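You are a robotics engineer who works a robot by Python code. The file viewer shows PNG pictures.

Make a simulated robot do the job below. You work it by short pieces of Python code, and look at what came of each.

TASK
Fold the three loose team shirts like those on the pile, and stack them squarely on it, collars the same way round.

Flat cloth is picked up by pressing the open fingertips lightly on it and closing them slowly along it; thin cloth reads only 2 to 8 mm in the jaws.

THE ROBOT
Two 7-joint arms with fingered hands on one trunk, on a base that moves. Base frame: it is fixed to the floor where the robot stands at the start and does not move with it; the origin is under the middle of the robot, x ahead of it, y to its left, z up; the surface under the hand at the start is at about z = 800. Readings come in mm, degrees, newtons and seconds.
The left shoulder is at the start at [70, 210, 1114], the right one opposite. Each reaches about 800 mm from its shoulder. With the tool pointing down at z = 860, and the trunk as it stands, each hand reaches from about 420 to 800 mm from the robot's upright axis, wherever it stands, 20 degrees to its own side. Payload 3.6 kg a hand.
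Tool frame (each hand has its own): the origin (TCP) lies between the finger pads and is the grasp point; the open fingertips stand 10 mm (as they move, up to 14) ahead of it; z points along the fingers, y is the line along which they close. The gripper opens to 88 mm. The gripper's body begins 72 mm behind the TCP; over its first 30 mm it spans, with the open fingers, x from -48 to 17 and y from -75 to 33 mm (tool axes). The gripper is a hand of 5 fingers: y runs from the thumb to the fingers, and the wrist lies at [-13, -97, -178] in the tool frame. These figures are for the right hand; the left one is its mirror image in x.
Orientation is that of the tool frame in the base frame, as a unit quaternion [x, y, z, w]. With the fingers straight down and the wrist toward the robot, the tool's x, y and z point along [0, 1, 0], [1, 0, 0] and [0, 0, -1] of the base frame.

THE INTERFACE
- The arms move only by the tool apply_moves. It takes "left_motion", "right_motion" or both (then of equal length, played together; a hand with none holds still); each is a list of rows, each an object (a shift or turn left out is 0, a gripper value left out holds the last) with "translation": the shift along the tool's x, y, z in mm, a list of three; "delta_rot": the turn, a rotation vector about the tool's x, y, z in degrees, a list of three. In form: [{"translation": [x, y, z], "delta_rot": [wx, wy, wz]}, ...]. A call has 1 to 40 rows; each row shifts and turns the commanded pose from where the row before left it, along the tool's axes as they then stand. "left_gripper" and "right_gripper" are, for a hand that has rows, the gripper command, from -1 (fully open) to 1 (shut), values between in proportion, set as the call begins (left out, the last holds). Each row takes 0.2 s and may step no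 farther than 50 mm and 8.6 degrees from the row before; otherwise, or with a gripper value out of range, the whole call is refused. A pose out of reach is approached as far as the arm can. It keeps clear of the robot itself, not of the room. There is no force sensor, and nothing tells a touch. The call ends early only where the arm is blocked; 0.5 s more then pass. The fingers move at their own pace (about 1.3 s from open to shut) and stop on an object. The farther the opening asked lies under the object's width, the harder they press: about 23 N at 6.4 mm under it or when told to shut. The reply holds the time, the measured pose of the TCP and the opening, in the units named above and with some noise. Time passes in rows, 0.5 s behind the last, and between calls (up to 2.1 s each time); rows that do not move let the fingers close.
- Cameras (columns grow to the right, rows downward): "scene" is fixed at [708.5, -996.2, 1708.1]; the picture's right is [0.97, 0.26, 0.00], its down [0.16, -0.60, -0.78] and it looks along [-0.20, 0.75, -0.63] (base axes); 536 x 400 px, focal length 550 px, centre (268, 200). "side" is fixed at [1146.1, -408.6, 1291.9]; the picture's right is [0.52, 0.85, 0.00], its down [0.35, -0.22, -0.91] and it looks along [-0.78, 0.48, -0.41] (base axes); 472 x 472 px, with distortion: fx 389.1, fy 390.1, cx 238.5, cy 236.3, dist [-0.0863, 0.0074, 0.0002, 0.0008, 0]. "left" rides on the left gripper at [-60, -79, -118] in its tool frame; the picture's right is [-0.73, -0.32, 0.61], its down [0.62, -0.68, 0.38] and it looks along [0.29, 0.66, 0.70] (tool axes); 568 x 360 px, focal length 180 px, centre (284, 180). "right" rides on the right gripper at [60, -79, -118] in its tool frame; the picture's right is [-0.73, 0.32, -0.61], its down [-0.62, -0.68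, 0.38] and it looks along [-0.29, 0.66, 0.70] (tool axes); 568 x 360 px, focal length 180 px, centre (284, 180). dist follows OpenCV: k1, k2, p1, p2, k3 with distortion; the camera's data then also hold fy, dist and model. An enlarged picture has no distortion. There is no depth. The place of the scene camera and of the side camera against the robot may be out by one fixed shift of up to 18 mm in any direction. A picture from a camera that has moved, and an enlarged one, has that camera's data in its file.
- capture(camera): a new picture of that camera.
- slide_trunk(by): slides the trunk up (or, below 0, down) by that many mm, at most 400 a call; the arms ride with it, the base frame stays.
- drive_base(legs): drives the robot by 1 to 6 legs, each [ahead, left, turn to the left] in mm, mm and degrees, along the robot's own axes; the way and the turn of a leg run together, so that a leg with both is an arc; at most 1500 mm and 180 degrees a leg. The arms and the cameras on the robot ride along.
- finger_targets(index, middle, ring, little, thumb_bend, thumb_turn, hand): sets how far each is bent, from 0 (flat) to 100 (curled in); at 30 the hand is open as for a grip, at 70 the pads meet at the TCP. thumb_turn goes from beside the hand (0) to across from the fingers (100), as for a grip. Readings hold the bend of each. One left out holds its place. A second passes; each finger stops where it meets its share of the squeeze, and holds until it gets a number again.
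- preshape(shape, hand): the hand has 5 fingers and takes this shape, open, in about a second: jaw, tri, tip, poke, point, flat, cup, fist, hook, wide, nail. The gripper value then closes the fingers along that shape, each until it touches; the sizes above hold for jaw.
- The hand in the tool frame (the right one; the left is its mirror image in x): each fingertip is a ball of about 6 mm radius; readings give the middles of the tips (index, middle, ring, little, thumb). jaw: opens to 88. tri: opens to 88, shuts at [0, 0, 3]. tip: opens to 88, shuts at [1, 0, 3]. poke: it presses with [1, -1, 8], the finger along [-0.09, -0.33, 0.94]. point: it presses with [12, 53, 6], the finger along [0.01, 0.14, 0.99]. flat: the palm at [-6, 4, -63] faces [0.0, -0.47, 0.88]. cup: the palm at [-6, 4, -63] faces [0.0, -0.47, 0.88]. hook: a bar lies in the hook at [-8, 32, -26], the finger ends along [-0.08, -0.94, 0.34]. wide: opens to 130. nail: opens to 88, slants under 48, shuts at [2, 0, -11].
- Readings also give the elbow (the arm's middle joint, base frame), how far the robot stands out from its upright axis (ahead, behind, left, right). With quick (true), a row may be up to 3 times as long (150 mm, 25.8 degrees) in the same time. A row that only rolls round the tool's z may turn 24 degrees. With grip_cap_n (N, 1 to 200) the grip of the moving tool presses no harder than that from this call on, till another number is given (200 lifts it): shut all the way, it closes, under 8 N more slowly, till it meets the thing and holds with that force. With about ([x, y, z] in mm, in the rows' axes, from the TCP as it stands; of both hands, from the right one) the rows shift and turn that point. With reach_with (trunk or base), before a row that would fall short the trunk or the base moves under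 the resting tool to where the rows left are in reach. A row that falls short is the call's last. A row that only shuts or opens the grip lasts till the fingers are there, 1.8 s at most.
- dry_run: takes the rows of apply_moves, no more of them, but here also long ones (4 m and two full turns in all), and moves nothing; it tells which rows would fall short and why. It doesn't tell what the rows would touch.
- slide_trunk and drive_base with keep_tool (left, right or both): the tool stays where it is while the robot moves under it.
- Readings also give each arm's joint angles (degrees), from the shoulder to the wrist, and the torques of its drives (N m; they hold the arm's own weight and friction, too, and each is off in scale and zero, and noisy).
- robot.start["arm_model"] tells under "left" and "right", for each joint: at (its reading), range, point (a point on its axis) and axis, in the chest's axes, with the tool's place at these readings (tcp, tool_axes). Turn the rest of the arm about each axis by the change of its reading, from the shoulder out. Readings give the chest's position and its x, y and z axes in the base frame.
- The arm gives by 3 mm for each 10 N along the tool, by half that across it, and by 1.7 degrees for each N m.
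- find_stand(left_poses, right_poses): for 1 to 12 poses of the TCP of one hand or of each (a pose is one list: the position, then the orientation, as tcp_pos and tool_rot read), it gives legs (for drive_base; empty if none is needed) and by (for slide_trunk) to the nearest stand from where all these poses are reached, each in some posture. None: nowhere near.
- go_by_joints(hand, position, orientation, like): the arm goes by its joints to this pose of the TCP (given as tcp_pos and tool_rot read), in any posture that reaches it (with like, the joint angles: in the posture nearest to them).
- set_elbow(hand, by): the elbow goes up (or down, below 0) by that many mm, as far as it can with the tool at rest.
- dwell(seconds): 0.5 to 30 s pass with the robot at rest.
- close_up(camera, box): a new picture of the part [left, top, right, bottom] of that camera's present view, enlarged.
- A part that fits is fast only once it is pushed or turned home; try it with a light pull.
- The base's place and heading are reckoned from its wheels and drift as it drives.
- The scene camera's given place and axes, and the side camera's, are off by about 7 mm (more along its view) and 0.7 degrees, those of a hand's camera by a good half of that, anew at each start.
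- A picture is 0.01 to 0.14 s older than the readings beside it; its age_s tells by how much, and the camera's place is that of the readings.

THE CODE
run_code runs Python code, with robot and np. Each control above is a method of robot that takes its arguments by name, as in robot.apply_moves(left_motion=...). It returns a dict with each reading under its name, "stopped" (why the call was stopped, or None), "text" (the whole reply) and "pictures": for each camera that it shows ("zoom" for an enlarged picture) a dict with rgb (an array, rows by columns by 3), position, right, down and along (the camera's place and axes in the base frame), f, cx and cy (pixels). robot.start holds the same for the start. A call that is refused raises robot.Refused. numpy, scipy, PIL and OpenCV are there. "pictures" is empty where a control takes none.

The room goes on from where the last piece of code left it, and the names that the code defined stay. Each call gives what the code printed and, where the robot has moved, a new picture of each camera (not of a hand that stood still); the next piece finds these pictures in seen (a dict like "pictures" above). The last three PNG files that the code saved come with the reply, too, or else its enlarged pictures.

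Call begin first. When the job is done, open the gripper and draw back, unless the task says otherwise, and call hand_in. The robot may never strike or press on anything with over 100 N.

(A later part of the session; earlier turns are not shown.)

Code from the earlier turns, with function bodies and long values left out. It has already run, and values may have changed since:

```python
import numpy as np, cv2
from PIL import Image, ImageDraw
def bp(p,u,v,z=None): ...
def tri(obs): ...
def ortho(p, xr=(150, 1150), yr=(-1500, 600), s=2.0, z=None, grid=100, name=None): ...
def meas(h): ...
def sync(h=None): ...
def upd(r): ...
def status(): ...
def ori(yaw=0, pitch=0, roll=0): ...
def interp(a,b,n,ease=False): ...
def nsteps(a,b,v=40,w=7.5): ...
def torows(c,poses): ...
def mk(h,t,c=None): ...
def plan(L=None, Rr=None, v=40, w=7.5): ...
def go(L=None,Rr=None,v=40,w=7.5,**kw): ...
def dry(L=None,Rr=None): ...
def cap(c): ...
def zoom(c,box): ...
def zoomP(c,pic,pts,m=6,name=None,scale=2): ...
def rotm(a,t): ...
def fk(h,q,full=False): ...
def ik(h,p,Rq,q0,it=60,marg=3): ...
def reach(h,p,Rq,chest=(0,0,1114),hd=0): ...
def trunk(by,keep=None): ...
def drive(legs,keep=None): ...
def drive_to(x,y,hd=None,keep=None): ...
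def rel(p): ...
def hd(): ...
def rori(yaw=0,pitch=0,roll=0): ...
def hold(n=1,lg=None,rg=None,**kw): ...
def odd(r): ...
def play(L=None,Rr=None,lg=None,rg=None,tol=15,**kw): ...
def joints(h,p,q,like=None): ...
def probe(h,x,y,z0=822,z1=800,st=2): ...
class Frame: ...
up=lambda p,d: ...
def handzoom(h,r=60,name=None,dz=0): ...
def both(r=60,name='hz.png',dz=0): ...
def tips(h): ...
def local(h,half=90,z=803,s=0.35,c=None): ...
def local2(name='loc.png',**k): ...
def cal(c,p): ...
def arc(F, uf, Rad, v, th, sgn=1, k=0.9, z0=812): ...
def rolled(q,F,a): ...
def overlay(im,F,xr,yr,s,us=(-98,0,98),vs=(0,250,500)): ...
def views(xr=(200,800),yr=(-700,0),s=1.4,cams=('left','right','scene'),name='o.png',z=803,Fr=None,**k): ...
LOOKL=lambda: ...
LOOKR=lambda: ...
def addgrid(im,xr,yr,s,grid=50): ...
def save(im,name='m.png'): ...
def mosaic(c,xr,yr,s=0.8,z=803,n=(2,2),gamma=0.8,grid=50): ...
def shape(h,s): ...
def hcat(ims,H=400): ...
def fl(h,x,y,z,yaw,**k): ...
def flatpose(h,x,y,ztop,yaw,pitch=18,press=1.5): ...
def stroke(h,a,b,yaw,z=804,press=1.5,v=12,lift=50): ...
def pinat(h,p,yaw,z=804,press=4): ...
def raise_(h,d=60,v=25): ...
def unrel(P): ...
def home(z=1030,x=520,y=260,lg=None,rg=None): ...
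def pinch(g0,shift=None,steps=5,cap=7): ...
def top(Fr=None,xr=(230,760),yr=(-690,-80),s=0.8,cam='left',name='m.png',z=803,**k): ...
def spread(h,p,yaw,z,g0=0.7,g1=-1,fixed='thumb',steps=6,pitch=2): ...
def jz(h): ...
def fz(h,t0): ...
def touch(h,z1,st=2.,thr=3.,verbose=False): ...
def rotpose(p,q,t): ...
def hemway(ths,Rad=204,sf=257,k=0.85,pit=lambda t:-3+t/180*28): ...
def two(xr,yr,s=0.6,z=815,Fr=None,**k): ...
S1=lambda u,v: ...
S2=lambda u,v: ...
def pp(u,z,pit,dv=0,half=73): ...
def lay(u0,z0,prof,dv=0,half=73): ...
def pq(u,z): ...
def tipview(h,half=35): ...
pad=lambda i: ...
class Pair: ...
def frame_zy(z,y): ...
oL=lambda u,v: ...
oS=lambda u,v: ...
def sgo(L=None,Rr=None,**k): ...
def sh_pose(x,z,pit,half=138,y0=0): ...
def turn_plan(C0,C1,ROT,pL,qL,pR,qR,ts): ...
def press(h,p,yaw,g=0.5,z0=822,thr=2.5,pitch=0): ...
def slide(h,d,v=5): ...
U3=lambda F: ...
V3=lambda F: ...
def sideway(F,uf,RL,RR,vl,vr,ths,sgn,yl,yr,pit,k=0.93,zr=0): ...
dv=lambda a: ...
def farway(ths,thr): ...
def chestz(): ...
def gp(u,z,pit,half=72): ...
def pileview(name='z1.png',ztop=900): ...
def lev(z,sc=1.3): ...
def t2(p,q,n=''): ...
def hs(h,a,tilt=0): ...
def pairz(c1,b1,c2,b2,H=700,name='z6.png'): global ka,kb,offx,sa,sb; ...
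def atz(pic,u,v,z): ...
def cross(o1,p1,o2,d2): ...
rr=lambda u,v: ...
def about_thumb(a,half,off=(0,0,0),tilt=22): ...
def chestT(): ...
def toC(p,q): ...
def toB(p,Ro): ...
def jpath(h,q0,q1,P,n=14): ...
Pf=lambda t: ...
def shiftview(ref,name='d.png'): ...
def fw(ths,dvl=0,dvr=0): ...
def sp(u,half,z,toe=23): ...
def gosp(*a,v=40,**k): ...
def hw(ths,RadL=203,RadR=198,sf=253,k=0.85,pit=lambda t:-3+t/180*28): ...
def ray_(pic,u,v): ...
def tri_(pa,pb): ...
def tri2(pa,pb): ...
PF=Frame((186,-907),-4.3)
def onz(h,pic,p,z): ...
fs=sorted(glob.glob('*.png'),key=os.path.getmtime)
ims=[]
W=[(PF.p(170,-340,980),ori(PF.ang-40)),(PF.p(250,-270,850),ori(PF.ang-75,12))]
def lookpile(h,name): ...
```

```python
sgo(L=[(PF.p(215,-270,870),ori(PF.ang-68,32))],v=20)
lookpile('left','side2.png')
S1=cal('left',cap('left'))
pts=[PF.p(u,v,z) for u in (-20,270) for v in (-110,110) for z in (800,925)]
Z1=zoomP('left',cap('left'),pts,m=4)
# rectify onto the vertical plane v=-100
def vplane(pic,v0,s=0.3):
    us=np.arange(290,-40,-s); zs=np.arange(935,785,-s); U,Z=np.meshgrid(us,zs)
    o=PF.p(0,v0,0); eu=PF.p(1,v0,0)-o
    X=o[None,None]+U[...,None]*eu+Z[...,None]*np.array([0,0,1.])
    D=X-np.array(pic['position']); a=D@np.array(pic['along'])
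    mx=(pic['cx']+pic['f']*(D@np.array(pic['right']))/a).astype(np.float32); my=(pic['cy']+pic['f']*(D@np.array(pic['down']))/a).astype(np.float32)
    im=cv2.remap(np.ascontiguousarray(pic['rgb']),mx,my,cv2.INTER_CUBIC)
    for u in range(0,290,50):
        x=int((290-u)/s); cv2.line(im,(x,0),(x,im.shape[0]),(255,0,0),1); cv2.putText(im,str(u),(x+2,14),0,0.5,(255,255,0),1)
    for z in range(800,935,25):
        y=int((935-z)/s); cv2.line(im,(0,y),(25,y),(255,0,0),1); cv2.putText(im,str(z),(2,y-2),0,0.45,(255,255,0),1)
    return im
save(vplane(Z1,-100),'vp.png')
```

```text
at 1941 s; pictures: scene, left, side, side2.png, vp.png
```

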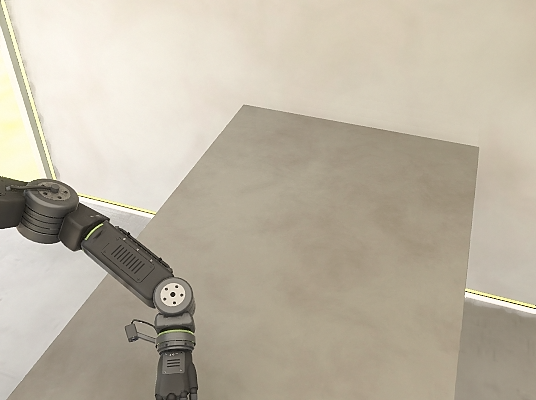

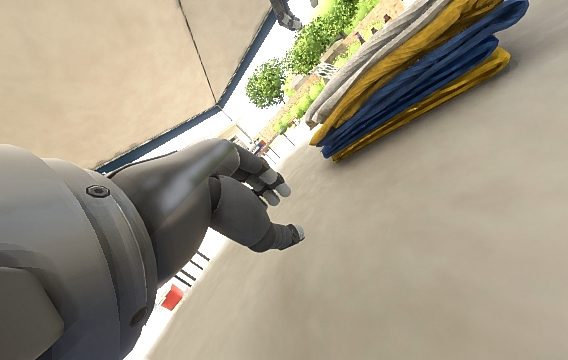

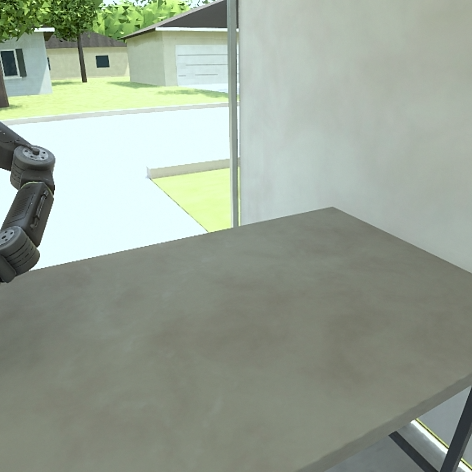

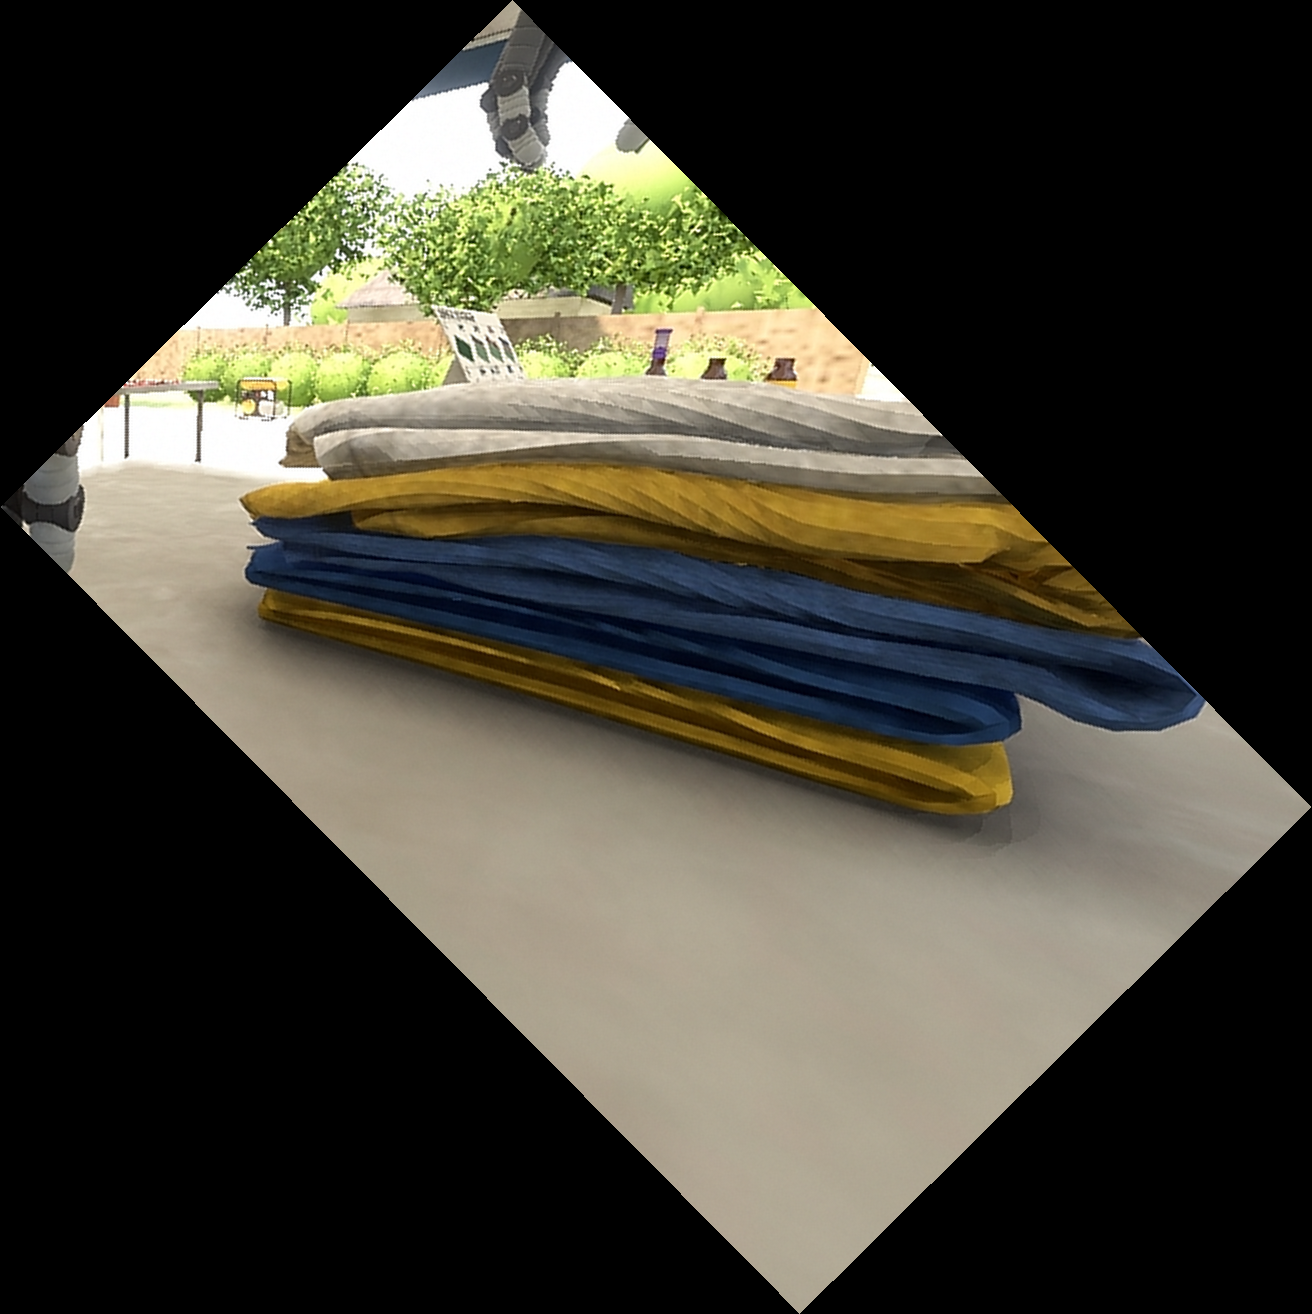

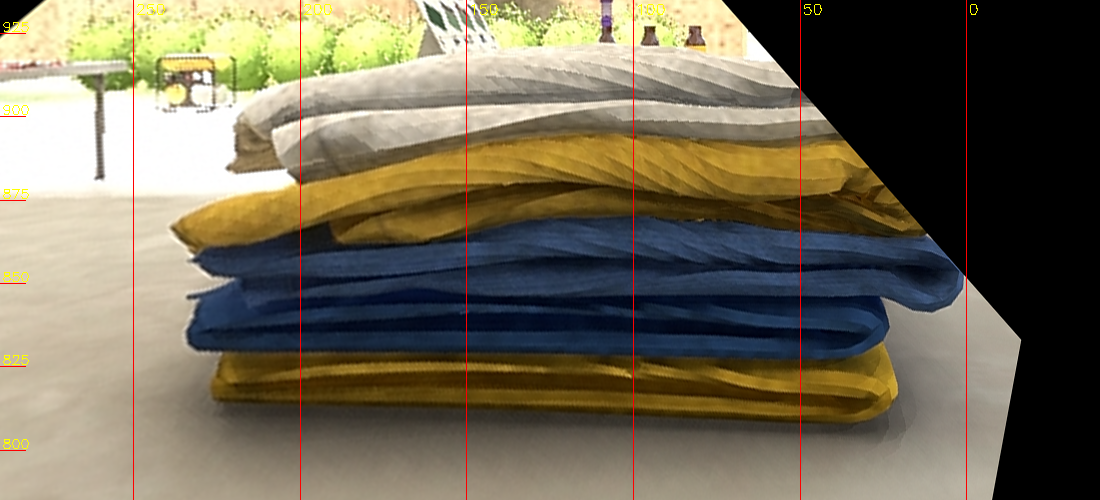

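```python
def orthoPF(pic,z,s=0.35):
    us=np.arange(300,-50,-s); vs=np.arange(-170,170,s); V,U=np.meshgrid(vs,us)
    o=PF.p(0,0,z); eu=PF.p(1,0,z)-o; ev=PF.p(0,1,z)-o
    X=o[None,None]+U[...,None]*eu+V[...,None]*ev
    D=X-np.array(pic['position']); a=D@np.array(pic['along'])
    mx=(pic['cx']+pic['f']*(D@np.array(pic['right']))/a).astype(np.float32); my=(pic['cy']+pic['f']*(D@np.array(pic['down']))/a).astype(np.float32)
    mx[a<=0]=-1
    im=cv2.remap(np.ascontiguousarray(pic['rgb']),mx,my,cv2.INTER_CUBIC)
    for u in range(0,300,50):
        y=int((300-u)/s); cv2.line(im,(0,y),(im.shape[1],y),(255,0,0),1); cv2.putText(im,str(u),(2,y-3),0,0.5,(255,255,0),1)
    for v in range(-150,170,50):
        x=int((v+170)/s); cv2.line(im,(x,0),(x,im.shape[0]),(255,0,0),1); cv2.putText(im,str(v),(x+2,14),0,0.5,(255,255,0),1)
    return im
sgo(L=[(PF.p(200,-250,900),ori(PF.ang-55,10))],v=20)
sgo(Rr=[(PF.p(120,215,1030),ori(PF.ang+20))],v=20)
sgo(Rr=[(PF.p(150,225,960),ori(PF.ang+35,0))],v=15)
status()
ZL=zoomP('left',cap('left'),pts,m=4); ZR=zoomP('right',cap('right'),pts,m=4)
save(np.hstack([orthoPF(ZL,803,0.45),orthoPF(ZR,803,0.45)]),'op.png')
```

```text
left [ 404.2 -671.4  900.9] err [0.  1.3 0.9] rot err 0.3 gap 27.1 J [82.3, 42.5, -104.7, 82.4, 109.3, -24.9, -29.8]
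right [  318.8 -1143.8   957.6] err [ 0.1 -1.2 -2.4] rot err 0.4 gap 26.9 J [85.9, 68.9, -96.5, 88.5, 102.7, -44.6, -23.0]
t 1947.0 base [-204.1, -746.6, -5.4] chest [-202.9, -746.5, 1204.6]
at 1947 s; pictures: scene, right, left, side, op.png
```

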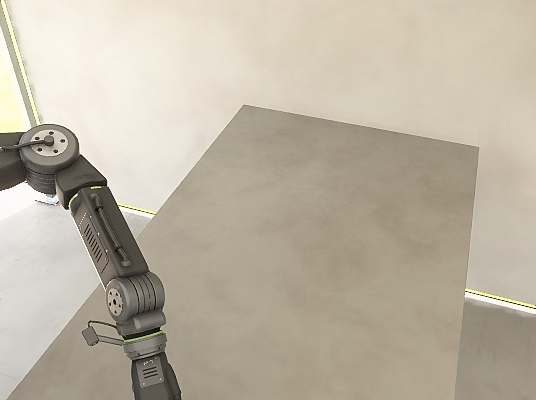

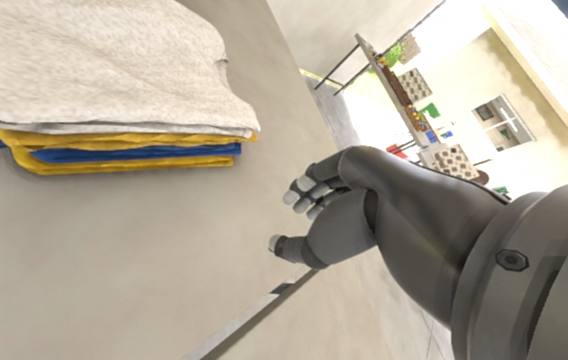

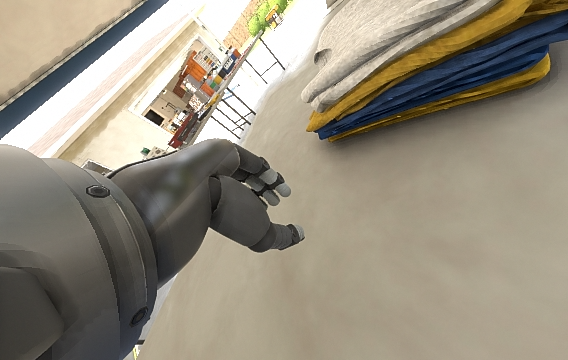

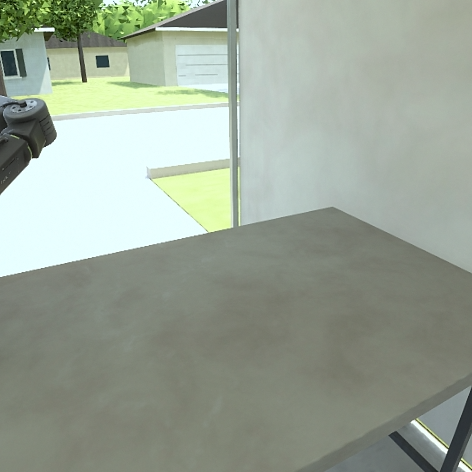

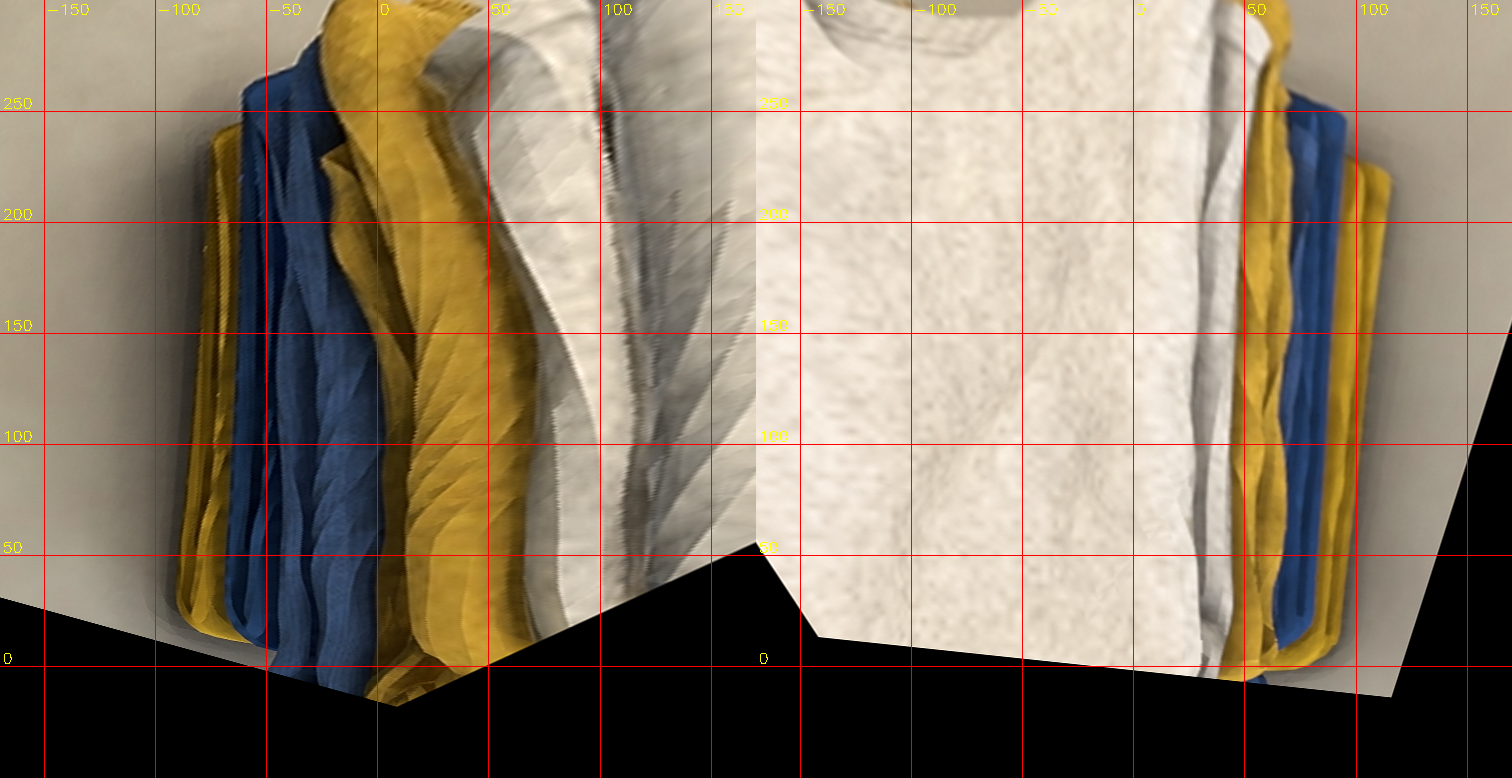

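```python
sgo(L=[(PF.p(170,-300,1060),ori(PF.ang-15))],Rr=[(PF.p(130,215,1080),ori(PF.ang+10))],v=25)
sgo(L=[(rel([500,240,1100]),rori(0))],Rr=[(rel([500,-240,1100]),rori(0))],lg=-1,rg=-1,v=30,grip_cap_n=200)
drive([[-170,-110,0]])
upd(robot.dwell(seconds=4))
status()
two((100,520),(-1090,-720),s=0.55,z=895,Fr=PF,us=(0,223,250),vs=(-98,0,98))
```

```text
left [ 134.9 -647.7 1099.2] err [ 1.6  0.5 -0.8] rot err 0.1 gap 79.5 J [130.0, 61.5, -121.4, 120.9, 75.6, -64.7, 61.8]
right [   90.3 -1125.5  1099.2] err [ 2.9  2.  -1.4] rot err 0.1 gap 81.0 J [107.3, 65.8, -94.4, 121.1, 70.9, -75.3, 58.2]
t 1956.7 base [-390.1, -837.2, -5.3] chest [-385.2, -838.2, 1197.5]
at 1959 s; pictures: scene, right, left, side, m.png
```

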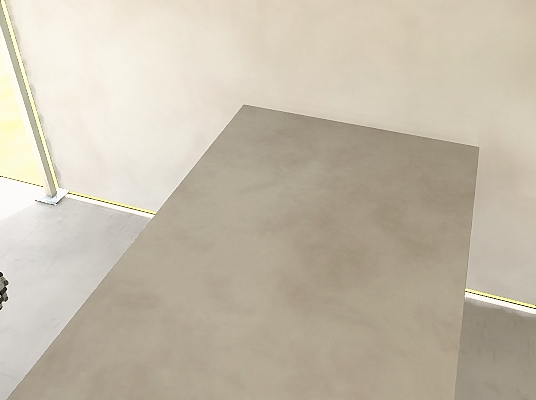

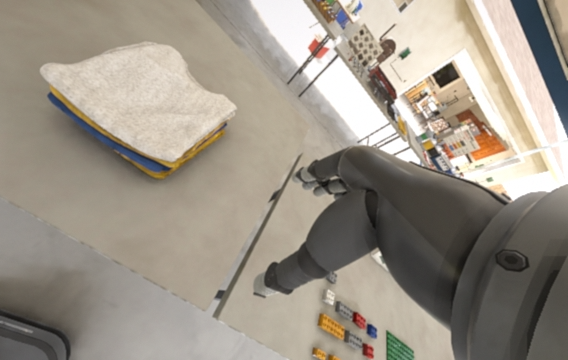

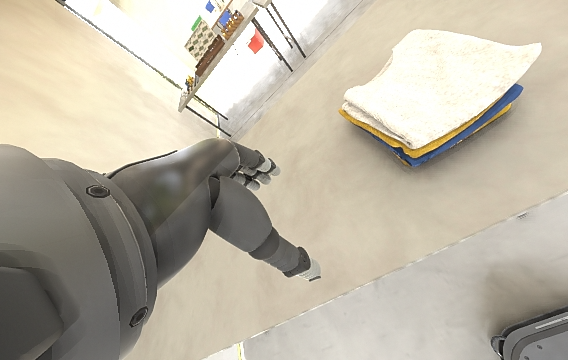

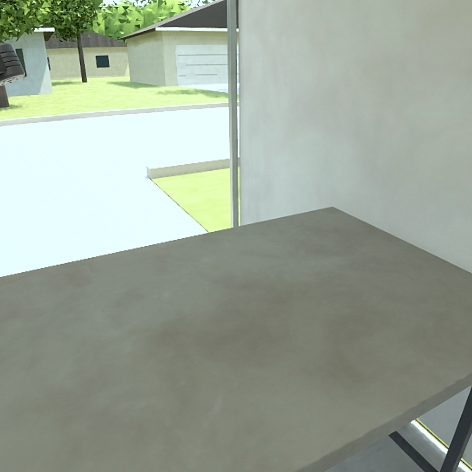

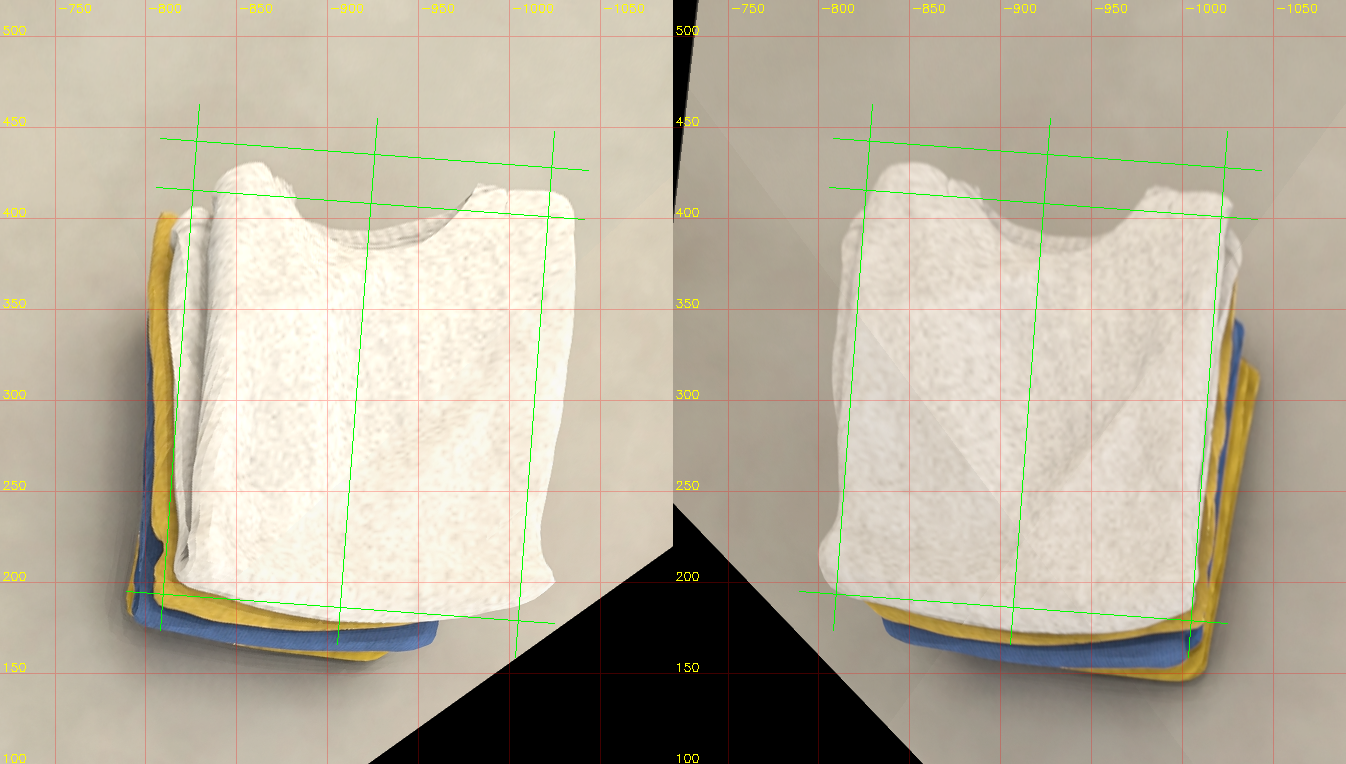

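Request:
hand_in()

```text
Handed in.
```

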